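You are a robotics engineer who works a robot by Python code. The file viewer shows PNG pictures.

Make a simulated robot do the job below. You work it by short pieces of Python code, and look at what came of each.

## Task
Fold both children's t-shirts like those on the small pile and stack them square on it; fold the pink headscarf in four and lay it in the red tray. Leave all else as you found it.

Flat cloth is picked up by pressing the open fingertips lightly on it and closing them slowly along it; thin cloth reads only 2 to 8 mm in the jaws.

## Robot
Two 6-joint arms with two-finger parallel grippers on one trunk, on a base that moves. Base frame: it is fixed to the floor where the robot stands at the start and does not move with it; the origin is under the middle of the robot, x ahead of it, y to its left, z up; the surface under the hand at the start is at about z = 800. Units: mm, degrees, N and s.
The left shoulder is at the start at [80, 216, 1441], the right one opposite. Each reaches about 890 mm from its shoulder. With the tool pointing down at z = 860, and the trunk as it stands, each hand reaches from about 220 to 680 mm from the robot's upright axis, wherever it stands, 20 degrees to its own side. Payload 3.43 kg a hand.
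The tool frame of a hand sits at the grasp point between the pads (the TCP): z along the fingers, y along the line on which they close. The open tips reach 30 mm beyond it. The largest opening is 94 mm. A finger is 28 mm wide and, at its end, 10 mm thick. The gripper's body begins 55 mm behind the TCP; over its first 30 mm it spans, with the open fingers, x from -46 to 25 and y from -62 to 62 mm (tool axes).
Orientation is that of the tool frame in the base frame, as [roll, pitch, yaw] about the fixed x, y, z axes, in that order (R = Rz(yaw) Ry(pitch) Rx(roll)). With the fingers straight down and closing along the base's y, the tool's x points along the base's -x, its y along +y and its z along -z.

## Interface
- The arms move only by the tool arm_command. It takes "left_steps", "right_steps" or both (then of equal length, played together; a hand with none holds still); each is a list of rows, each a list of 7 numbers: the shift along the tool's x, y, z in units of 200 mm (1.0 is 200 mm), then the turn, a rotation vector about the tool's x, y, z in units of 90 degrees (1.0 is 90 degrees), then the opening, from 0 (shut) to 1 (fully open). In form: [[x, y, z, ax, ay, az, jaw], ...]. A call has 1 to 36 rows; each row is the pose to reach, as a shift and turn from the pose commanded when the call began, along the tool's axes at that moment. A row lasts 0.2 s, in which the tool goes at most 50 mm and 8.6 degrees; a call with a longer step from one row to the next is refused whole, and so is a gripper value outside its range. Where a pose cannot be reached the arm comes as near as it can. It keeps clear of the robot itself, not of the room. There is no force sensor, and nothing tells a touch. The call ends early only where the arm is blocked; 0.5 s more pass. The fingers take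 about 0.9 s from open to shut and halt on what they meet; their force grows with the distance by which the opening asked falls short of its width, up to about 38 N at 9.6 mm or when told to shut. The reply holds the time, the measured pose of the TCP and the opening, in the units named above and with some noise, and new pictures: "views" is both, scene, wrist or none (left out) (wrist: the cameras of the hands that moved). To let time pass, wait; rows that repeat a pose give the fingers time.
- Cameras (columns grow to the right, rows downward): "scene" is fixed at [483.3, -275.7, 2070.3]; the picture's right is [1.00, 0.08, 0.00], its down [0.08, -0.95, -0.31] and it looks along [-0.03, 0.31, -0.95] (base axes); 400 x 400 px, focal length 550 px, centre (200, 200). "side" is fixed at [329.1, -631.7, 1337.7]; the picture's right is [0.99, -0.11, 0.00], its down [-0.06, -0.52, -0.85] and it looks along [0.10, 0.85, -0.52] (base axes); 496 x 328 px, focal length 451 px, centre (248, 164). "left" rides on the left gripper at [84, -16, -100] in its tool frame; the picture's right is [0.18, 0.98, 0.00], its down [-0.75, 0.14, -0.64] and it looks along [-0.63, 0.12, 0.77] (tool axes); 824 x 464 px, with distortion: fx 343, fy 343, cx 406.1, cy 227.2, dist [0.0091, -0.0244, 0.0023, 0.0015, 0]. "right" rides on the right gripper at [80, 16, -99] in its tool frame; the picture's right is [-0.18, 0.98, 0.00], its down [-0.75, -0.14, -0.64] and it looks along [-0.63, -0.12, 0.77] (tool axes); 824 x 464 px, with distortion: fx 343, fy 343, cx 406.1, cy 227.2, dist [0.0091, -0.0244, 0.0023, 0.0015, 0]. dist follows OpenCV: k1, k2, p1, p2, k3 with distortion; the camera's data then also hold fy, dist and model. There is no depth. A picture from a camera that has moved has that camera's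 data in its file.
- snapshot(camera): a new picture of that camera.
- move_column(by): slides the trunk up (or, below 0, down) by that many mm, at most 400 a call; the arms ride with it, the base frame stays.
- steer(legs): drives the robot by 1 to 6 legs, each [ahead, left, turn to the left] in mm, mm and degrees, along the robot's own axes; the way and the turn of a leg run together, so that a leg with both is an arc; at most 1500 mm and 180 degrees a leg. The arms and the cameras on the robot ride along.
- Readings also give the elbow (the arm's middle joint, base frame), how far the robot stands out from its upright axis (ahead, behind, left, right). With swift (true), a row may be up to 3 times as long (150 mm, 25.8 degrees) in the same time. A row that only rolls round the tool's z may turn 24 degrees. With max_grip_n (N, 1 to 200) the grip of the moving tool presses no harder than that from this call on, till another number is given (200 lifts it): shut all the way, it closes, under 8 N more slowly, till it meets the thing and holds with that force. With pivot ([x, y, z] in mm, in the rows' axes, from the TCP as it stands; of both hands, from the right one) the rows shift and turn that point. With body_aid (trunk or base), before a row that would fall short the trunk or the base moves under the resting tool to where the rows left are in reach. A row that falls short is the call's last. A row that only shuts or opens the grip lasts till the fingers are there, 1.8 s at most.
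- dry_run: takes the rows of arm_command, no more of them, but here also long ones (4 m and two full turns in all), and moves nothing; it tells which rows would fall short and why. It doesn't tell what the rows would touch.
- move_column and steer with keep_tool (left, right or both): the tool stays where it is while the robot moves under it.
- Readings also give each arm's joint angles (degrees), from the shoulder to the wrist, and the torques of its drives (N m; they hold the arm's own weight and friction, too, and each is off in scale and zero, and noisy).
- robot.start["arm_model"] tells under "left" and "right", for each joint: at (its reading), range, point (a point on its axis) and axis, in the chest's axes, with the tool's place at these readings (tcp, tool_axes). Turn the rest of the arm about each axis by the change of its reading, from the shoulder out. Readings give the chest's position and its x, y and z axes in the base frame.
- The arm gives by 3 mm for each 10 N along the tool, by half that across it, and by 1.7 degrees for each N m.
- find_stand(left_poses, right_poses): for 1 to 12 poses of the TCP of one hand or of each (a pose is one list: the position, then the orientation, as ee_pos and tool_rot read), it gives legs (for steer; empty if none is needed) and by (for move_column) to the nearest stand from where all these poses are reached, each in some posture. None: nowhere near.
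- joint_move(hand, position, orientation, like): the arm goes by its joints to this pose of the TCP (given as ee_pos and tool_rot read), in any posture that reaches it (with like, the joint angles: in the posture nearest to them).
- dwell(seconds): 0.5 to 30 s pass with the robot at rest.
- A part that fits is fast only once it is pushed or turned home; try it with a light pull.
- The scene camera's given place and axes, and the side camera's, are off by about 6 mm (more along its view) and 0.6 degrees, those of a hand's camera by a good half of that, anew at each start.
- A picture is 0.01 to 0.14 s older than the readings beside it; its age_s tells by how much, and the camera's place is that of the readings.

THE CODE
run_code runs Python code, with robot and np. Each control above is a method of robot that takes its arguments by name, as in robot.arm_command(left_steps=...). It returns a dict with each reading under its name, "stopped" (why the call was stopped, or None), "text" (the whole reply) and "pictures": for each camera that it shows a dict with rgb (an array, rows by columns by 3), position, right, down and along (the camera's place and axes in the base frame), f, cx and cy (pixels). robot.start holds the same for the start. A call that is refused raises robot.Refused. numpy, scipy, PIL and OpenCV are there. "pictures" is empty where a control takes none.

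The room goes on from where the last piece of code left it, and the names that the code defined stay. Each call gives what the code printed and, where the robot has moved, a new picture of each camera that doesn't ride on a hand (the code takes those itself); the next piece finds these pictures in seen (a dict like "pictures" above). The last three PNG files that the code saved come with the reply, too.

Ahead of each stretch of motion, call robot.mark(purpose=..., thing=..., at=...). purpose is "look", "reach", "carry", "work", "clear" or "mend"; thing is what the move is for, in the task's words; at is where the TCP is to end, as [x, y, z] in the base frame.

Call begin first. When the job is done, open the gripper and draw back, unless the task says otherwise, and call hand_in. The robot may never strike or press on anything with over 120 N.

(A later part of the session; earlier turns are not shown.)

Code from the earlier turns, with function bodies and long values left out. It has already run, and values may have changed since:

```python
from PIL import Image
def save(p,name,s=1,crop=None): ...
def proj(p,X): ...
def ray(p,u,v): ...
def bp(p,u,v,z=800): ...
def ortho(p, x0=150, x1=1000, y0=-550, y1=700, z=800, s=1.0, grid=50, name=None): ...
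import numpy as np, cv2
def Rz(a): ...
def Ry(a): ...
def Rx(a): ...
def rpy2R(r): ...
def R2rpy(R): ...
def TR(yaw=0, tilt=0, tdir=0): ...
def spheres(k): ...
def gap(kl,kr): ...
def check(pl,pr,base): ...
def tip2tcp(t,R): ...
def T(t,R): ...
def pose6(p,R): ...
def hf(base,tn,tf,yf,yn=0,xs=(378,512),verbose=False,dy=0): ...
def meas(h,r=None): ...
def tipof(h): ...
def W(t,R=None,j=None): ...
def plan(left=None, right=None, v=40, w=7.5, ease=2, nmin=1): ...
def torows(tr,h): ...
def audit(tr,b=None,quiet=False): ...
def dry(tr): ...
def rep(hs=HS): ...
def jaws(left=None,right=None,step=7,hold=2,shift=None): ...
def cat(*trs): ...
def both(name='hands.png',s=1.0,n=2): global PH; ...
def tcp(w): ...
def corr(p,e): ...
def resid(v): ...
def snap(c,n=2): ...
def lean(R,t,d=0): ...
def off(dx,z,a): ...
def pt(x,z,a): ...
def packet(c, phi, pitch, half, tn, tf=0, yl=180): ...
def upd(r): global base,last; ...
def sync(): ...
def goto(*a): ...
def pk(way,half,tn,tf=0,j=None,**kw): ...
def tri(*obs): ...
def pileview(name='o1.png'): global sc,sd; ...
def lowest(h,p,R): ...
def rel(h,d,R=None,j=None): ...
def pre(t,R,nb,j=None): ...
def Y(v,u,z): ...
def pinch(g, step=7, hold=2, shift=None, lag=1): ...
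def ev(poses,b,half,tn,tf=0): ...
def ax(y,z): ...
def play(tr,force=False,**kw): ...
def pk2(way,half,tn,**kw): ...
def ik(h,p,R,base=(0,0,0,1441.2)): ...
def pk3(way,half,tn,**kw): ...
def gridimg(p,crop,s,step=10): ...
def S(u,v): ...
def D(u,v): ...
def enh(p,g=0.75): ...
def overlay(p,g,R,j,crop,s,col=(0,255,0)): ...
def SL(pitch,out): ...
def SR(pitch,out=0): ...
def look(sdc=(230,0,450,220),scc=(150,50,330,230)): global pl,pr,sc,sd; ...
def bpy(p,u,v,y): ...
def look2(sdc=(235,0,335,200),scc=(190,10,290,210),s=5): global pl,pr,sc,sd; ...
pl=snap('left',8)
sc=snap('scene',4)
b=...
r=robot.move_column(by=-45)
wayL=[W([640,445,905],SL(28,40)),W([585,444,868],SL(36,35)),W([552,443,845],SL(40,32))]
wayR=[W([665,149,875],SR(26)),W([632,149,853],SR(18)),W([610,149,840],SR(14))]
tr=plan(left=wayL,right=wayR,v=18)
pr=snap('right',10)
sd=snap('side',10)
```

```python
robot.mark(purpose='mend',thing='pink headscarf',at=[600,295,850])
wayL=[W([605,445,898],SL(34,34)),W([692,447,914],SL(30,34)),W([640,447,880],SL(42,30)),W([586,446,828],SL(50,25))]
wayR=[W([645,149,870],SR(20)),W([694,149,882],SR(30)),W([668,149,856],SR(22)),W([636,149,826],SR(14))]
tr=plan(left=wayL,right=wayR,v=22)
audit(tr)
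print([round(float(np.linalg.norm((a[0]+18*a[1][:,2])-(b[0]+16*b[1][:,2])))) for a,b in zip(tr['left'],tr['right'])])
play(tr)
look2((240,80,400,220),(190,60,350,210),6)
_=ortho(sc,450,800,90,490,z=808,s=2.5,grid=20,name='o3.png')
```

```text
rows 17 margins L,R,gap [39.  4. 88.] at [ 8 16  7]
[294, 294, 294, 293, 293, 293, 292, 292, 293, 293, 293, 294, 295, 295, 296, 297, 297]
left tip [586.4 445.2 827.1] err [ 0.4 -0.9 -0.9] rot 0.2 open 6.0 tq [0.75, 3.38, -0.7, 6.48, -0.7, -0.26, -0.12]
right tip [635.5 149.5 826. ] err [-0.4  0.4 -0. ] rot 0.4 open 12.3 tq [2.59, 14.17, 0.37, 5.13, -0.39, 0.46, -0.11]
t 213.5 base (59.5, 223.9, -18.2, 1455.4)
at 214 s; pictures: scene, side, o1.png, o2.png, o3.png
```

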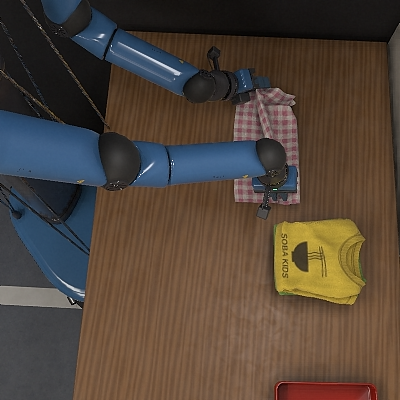

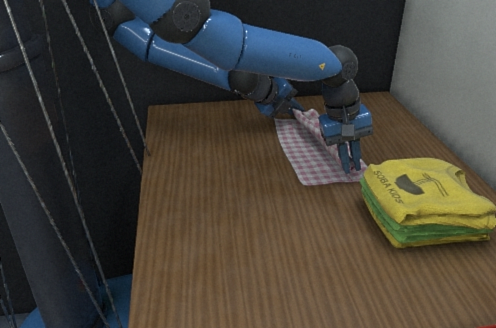

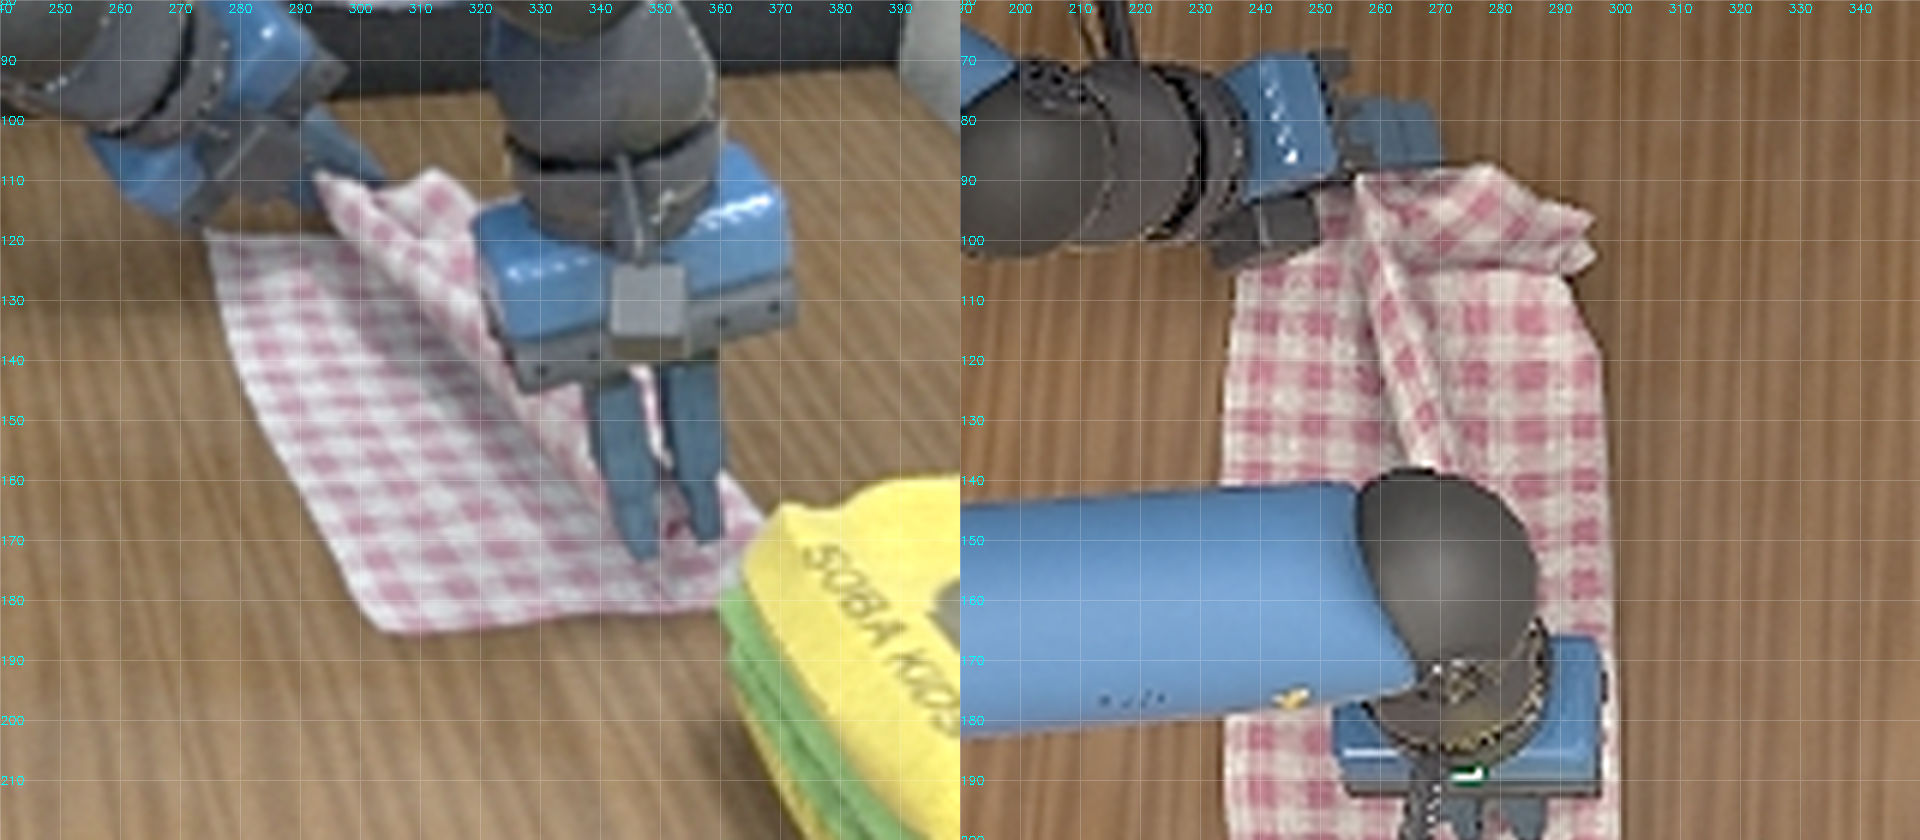

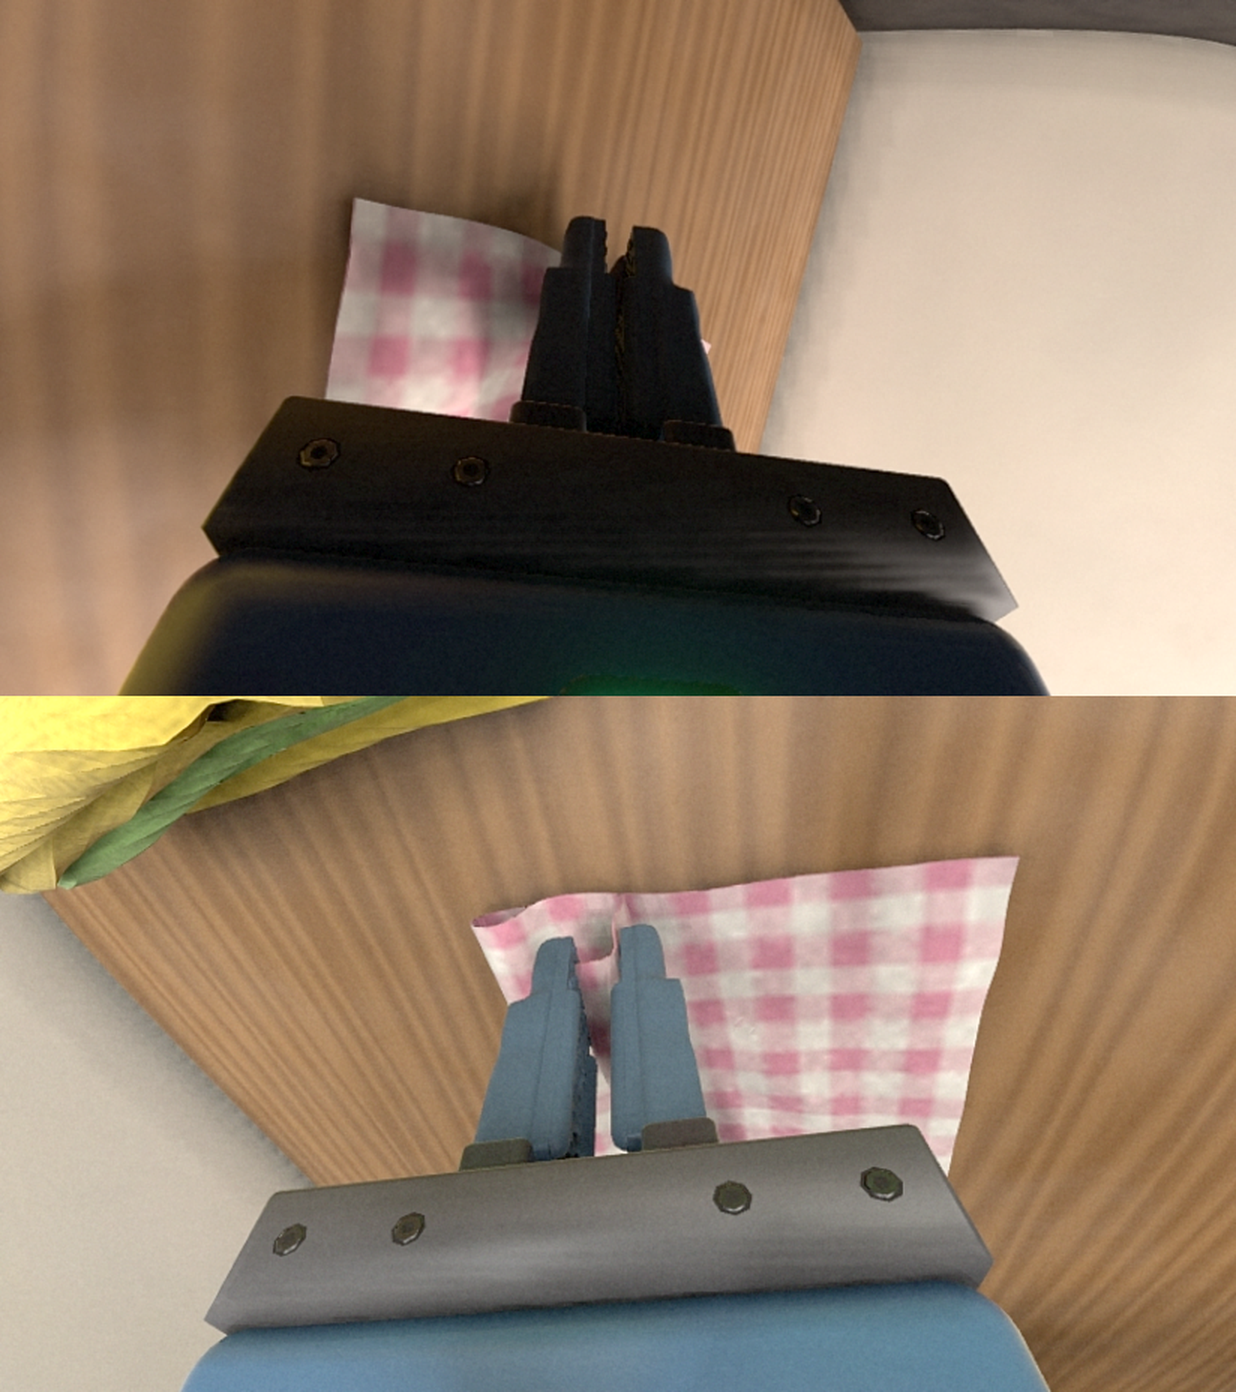

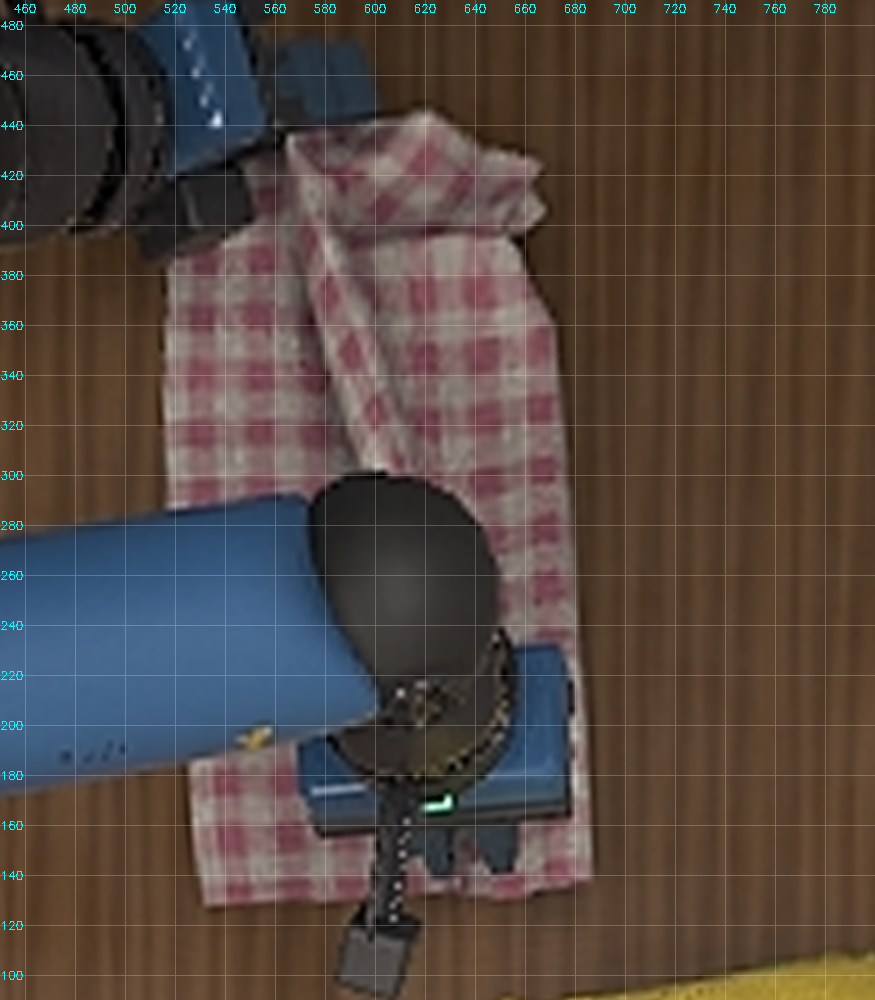

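```python
robot.mark(purpose='clear',thing='pink headscarf',at=[500,300,880])
wayL=[W([580,446,829],SL(50,25),24),W([550,450,829],SL(50,24),26),W([515,456,836],SL(48,20),26),W([500,458,875],SL(42,10),30)]
wayR=[W([630,150,821],SR(12),34),W([580,151,816],SR(8),34),W([530,152,816],SR(6),34),W([505,155,865],SR(6),34)]
tr=plan(left=wayL,right=wayR,v=18,nmin=14)
audit(tr);print([(round(a[2]),round(b[2]),round(b[0][0])) for a,b in zip(tr['left'],tr['right'])])
```

```text
rows 14 margins L,R,gap [ 33.   2. 166.] at [13  0  0]
[(15, 22, 626), (24, 34, 618), (24, 34, 604), (24, 34, 591), (24, 34, 577), (24, 34, 564), (24, 34, 550), (24, 34, 536), (24, 34, 523), (24, 34, 514), (24, 34, 508), (24, 34, 504), (24, 34, 503), (30, 34, 502)]
at 214 s; pictures: none, as the robot has not moved
```

```python
tr=plan(left=[W([584,446,829],SL(50,25),24)],right=[W([633,150,822],SR(14),34)],nmin=3)
play(tr)
sc=snap('scene',2);a=ortho(sc,480,720,100,480,z=808,s=2.5,grid=20)
tr=plan(left=[W([550,450,829],SL(50,24),26),W([515,456,836],SL(48,20),26),W([495,458,875],SL(42,10),30)],right=[W([590,151,816],SR(9),34),W([535,152,816],SR(6),34),W([505,155,865],SR(6),34)],v=20)
audit(tr);play(tr)
look2((240,80,400,220),(190,60,350,210),6)
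b=ortho(sc,480,720,100,480,z=808,s=2.5,grid=20);Image.fromarray(np.hstack([a,b])).save('o3.png')
```

```text
left tip [584.7 446.1 828.3] err [ 0.8 -0.  -0.7] rot 0.3 open 24.0 tq [-0.32, 4.27, -0.53, 6.66, -0.66, 0.24, -0.08]
right tip [632.5 149.8 821.5] err [-0.4 -0.1 -0.5] rot 0.2 open 34.2 tq [-0.36, 14.21, 0.1, 5.47, -0.11, 0.32, -0.1]
t 216.6 base (59.7, 224.0, -18.2, 1455.4)
rows 10 margins L,R,gap [ 32.   5. 165.] at [9 0 0]
Traceback (most recent call last):
  File "code110", line 5, in <module>
    audit(tr);play(tr)
              ~~~~^^^^
  File "code59", line 8, in play
    if 'every row is in reach' not in d and not force: raise RuntimeError('dry run: '+d)
                                                       ^^^^^^^^^^^^^^^^^^^^^^^^^^^^^^^^^
RuntimeError: dry run: left hand would fall short: row 8, 9, 10 (row 8: the arm would meet the robot's body; short by 5.0 mm and 1.0 degrees; no clear posture reaches the last pose from here; it does with the base 71.0 mm ahead and 71.0 to the left; it does with the tool turned by [7.0, 10.0, 8.0] degrees about the base axes; with body_aid the robot looks for a place from which the rows are in reach)
at 217 s; pictures: scene, side
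```

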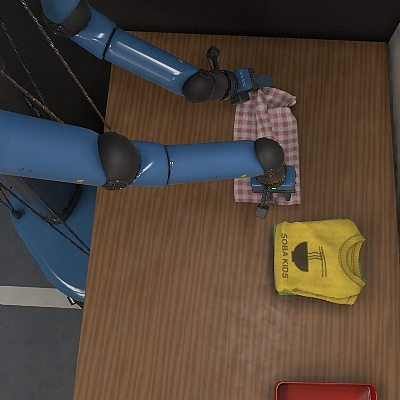

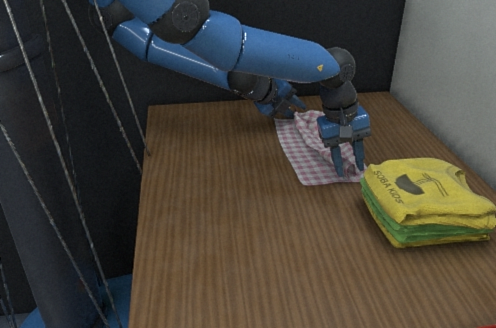

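```python
print(last['left_elbow'],last['left_joint angles'])
look2((240,80,400,220),(190,60,350,210),6)
tr=plan(left=[W([550,450,828],SL(44,20),26),W([520,456,833],SL(34,12),26),W([505,458,875],SL(24,5),30)],right=[W([590,151,816],SR(9),34),W([535,152,816],SR(6),34),W([505,155,865],SR(6),34)],v=20)
audit(tr);dry(tr)
```

```text
[140.0, 421.0, 1097.0] [3.2, -16.0, 0.0, 88.4, -56.8, -44.8, -30.7]
rows 10 margins L,R,gap [ 30.   5. 166.] at [9 0 0]
left hand would fall short: row 7, 8, 9, 10 (row 7: the arm would meet the robot's body; short by 8.0 mm and 3.0 degrees; the last pose is in reach with the trunk moved by -150.0 mm; with body_aid the robot looks for a place from which the rows are in reach)
at 217 s; pictures: scene, side, o1.png, o2.png
```

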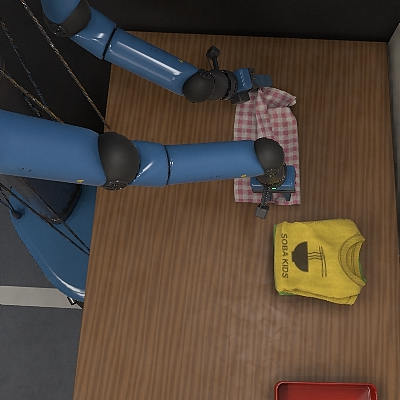

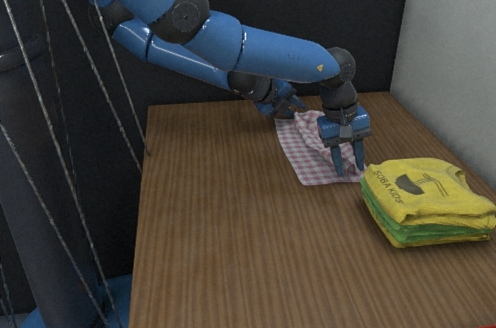

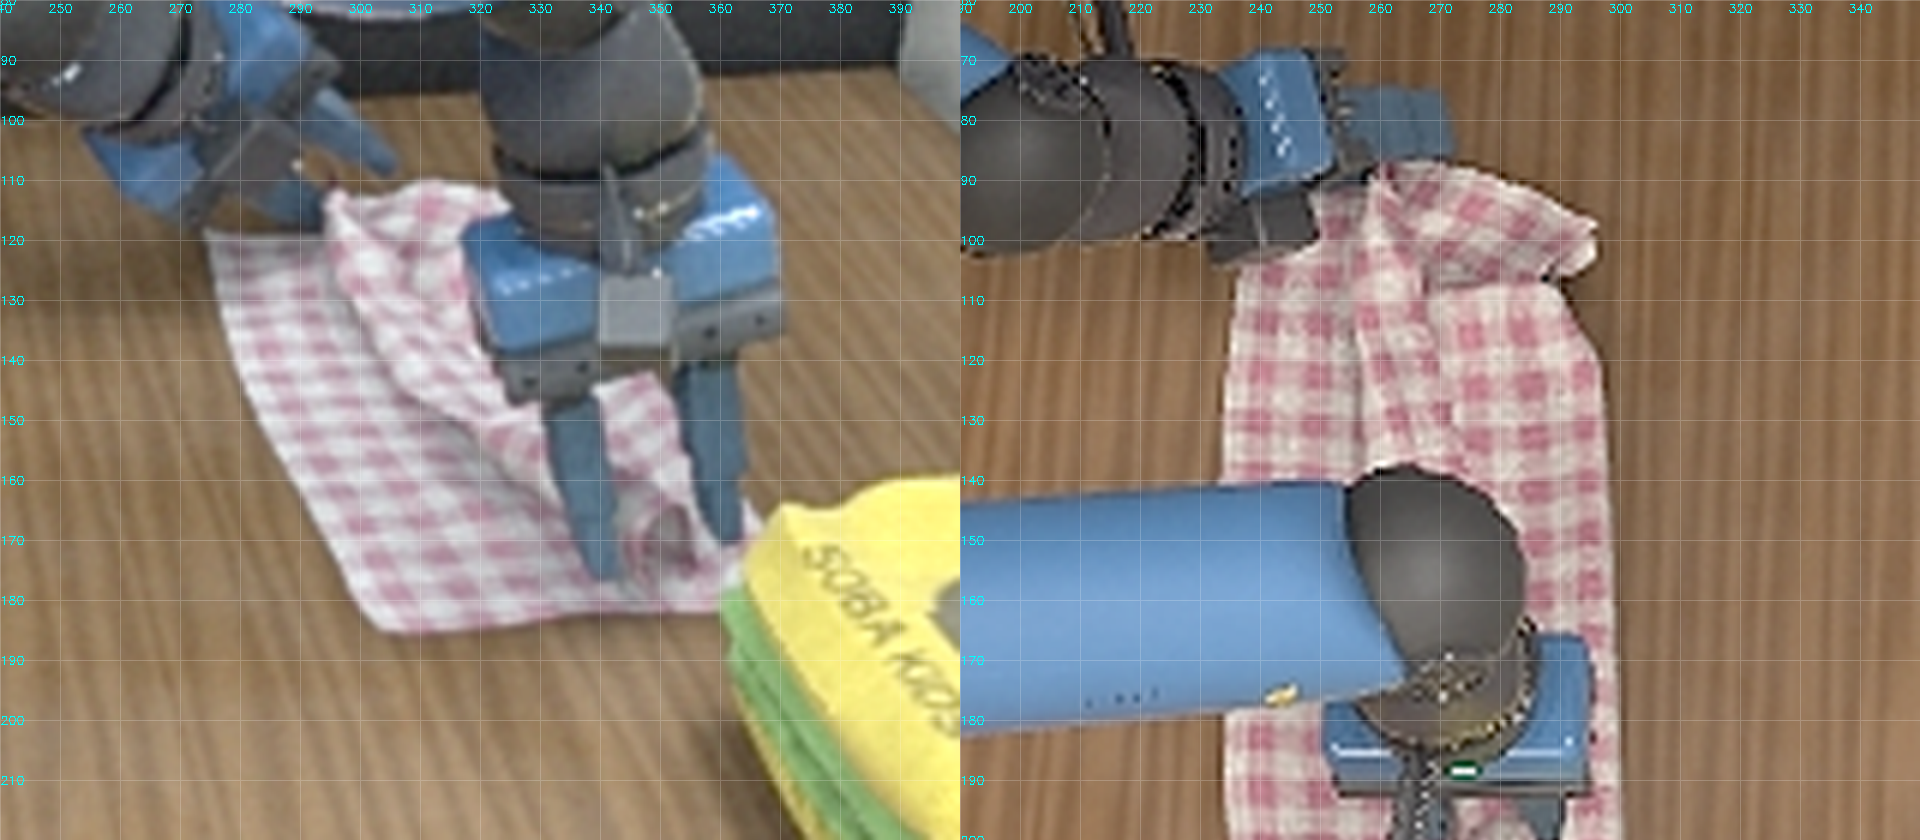

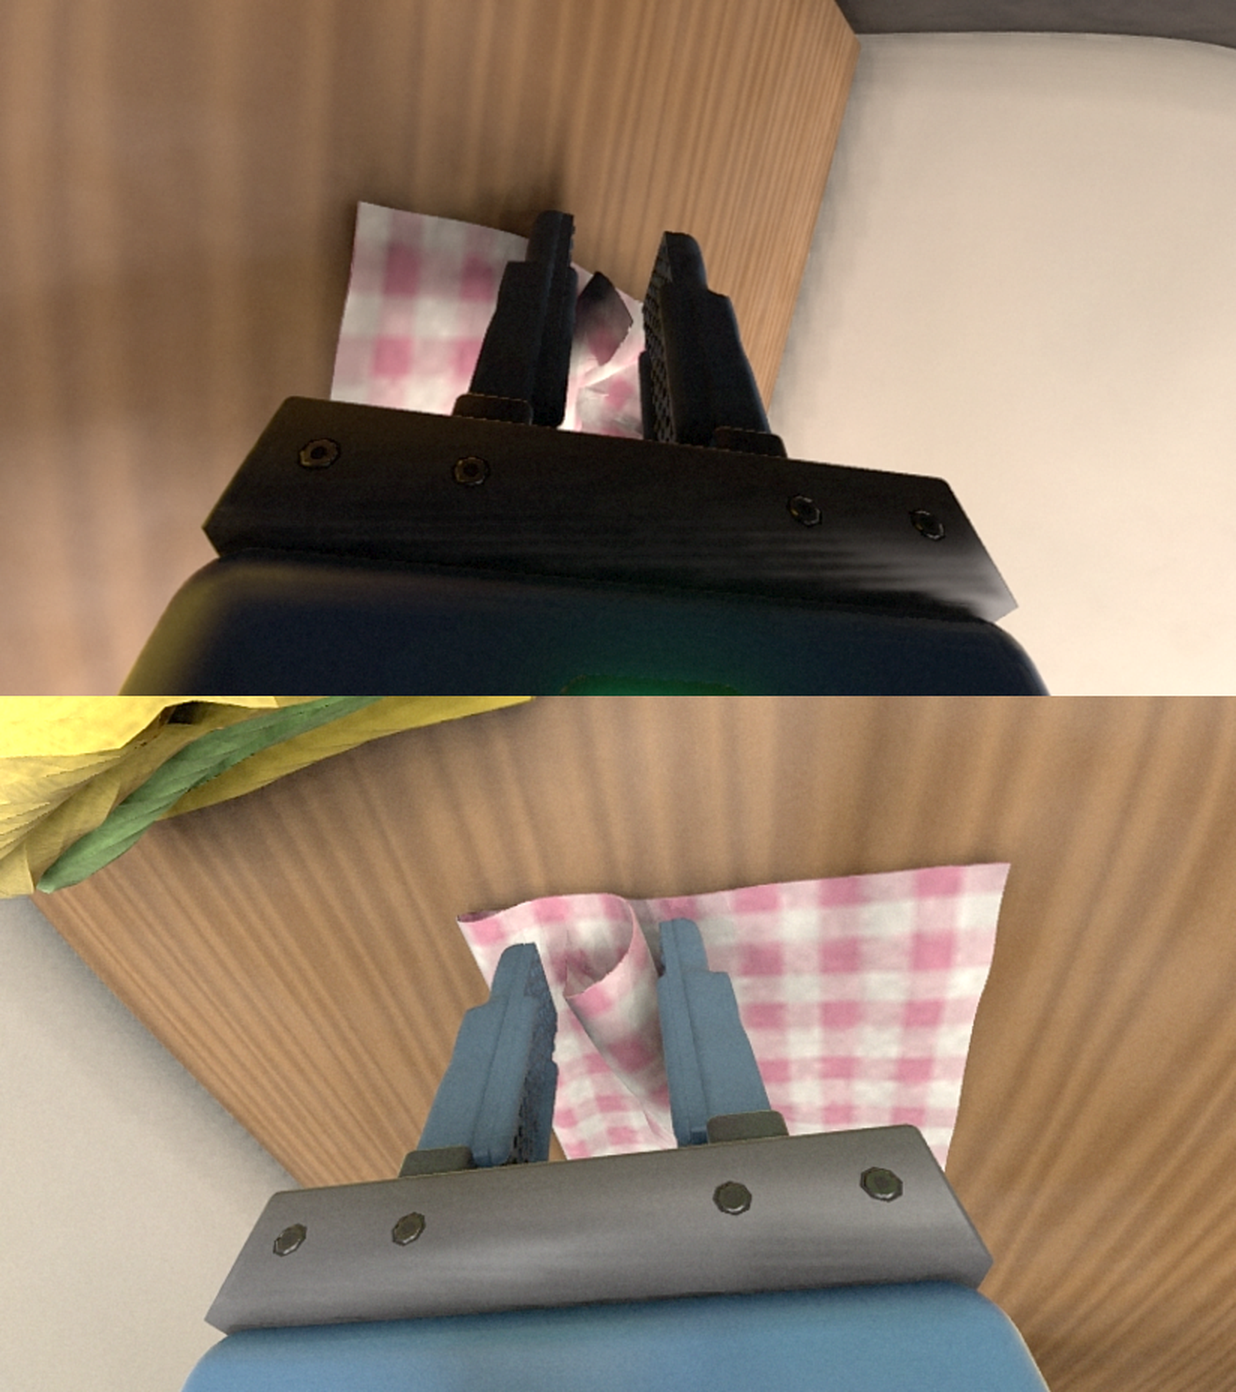

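```python
robot.mark(purpose='work',thing='pink headscarf',at=[505,160,880])
tr=plan(right=[W([600,152,815],SR(10),34),W([560,155,814],SR(8),34),W([518,158,814],SR(6),34),W([495,160,855],SR(6),34)],v=16)
audit(tr);play(tr)
look2((240,80,400,220),(190,60,350,210),6)
b=ortho(sc,480,720,100,480,z=808,s=2.5,grid=20,name='o3.png')
```

```text
rows 13 margins L,R,gap [ 50.   4. 109.] at [ 0  0 11]
right tip [495.1 160.1 854.9] err [ 0.1  0.2 -0.1] rot 0.1 open 34.2 tq [-0.49, 9.47, 0.17, 5.43, -0.11, 0.1, -0.02]
t 219.5 base (59.6, 224.0, -18.2, 1455.4)
at 220 s; pictures: scene, side, o1.png, o2.png, o3.png
```

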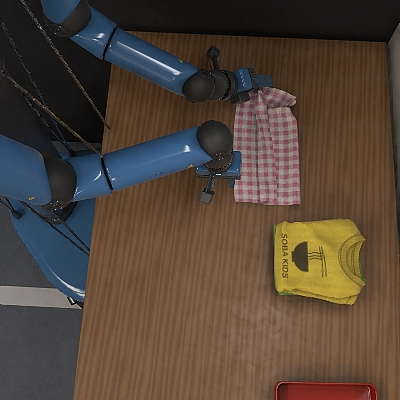

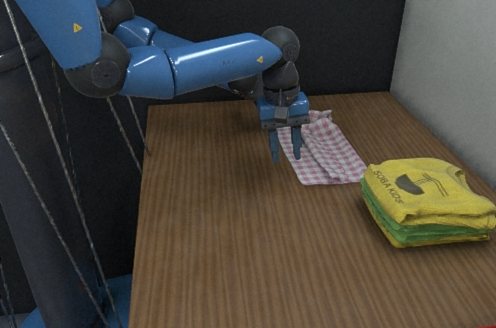

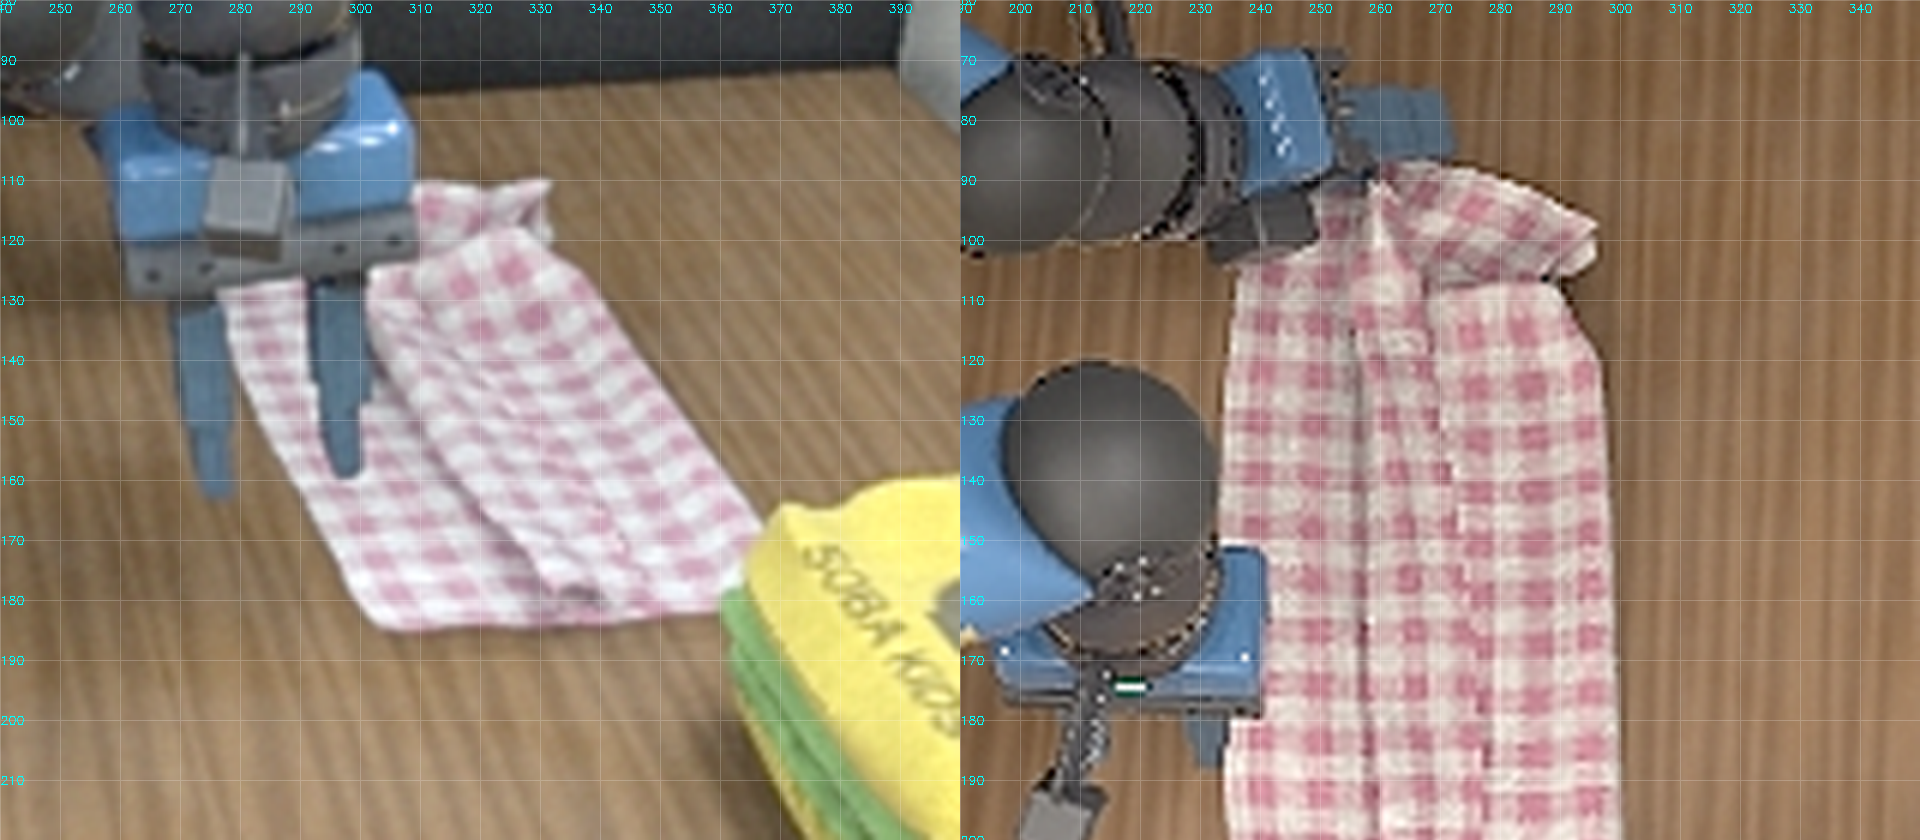

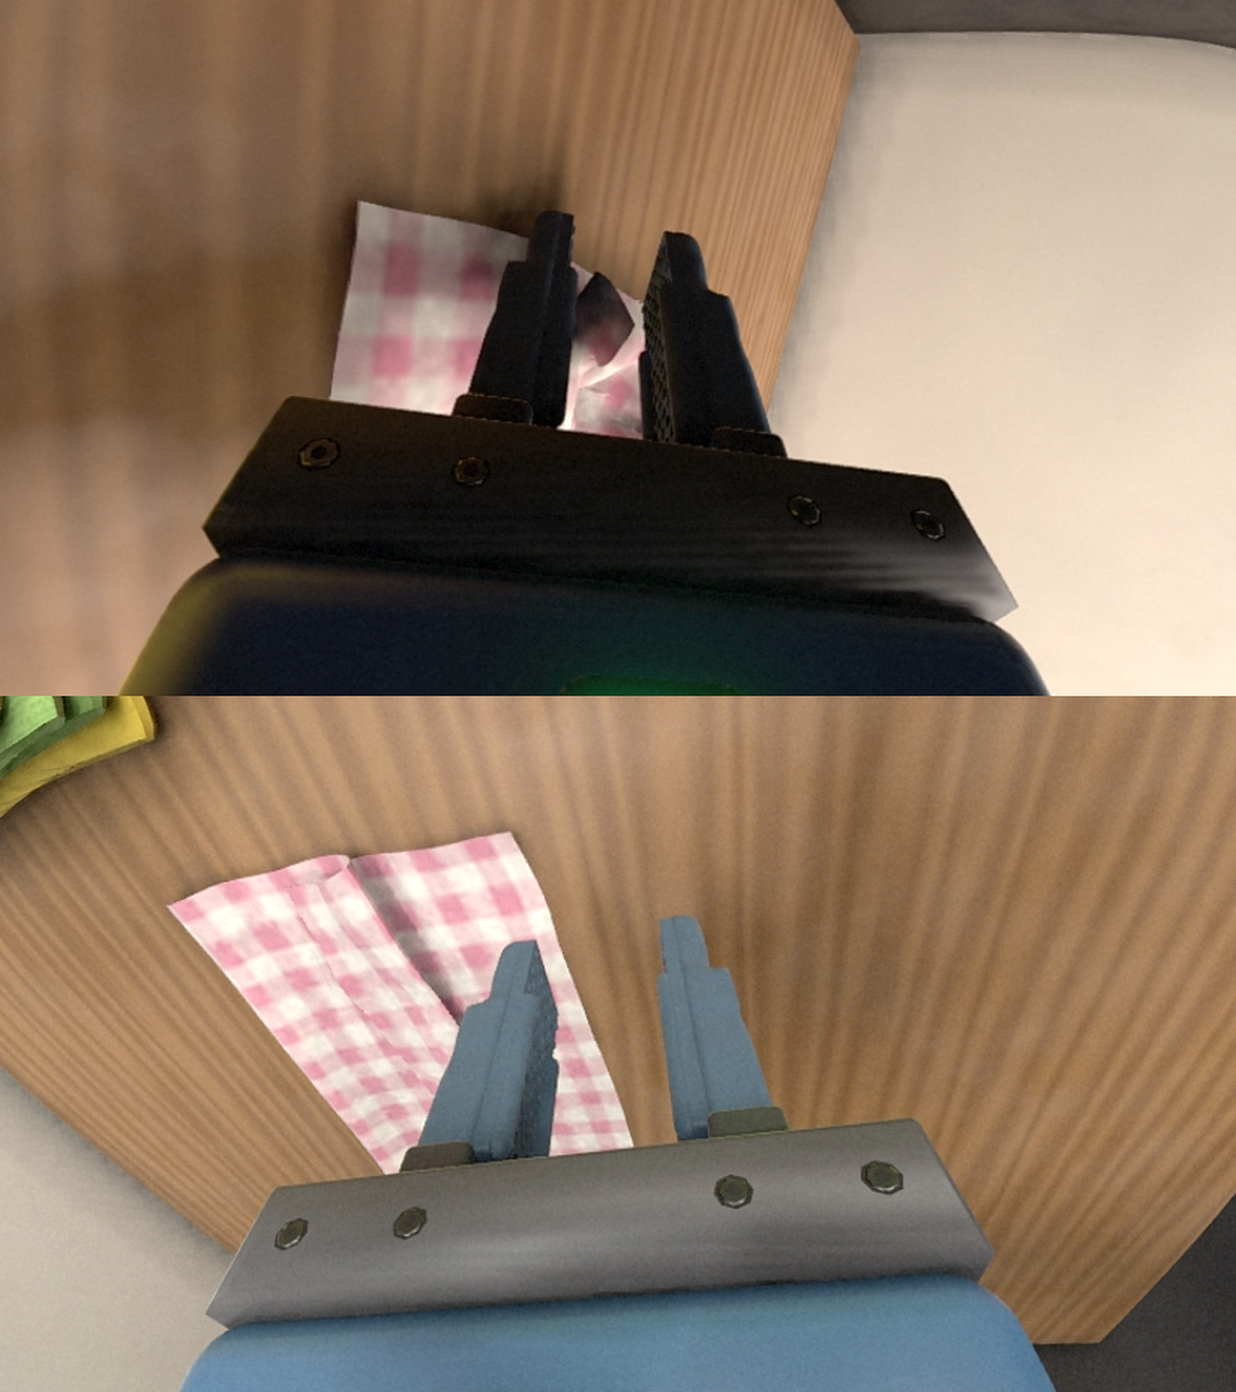

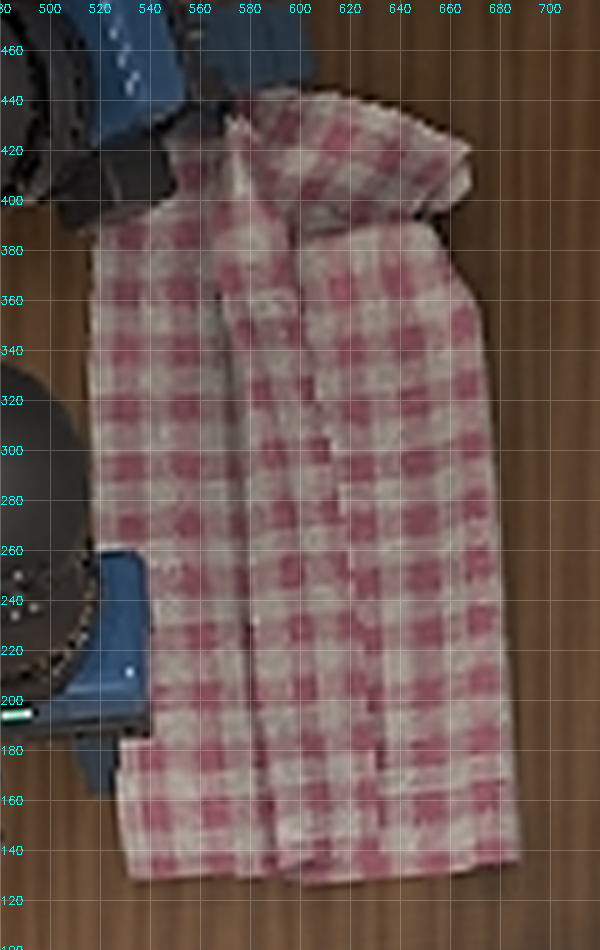

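```python
b3=(59.6,224,-18.2,1320)
for o in (0,6): print(np.round(check(T([662,418,803],SL(0,0)),T([676,152,802],SR(0,o)),b3)),np.round(check(T([662,418,938],SL(0,0)),T([676,152,938],SR(0,o)),base)),lowest('right',*T([676,152,802],SR(0,o))))
robot.mark(purpose='mend',thing='pink headscarf',at=[670,285,835])
tr=plan(left=[W([578,466,850],SL(44,20),30),W([610,462,915],SL(22,8),40),W([658,428,950],SL(0,0),50)],right=[W([540,160,900],SR(5),38),W([600,158,935],SR(3,2),42),W([672,154,950],SR(0,4),44)])
audit(tr);play(tr)
pl=snap('left',10);pr=snap('right',6);sd=snap('side',10);sc=snap('scene',6)
Image.fromarray(gridimg(enh(pl),(180,0,500,260),4.5,20)).save('o1.png')
Image.fromarray(gridimg(enh(pr),(330,0,680,300),4,20)).save('o2.png')
Image.fromarray(gridimg(enh(sd),(265,95,375,195),10,10)).save('o3.png')
```

```text
[  9.  -6. 166.] [  9.  -6. 166.] (array([703., 166., 802.]), array([738., 198., 887.]), array([682.,  90., 915.]))
[  9. -10. 156.] [  9.  -9. 156.] (array([649., 166., 801.]), array([738., 207., 882.]), array([682., 102., 921.]))
rows 11 margins L,R,gap [  7.  -4. 119.] at [10 10  0]
left tip [658.1 427.8 949.8] err [ 0.1 -0.4 -0.2] rot 0.3 open 50.1 tq [-0.04, 13.8, -0.57, 6.9, 0.01, 0.15, -0.09]
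right tip [670.9 153.9 949.7] err [-1.2 -0.1 -0.3] rot 0.1 open 44.1 tq [-0.56, 16.57, -0.09, 5.83, -0.1, -0.1, -0.1]
t 222.5 base (59.6, 223.9, -18.2, 1455.4)
at 222 s; pictures: scene, side, o1.png, o2.png, o3.png
```

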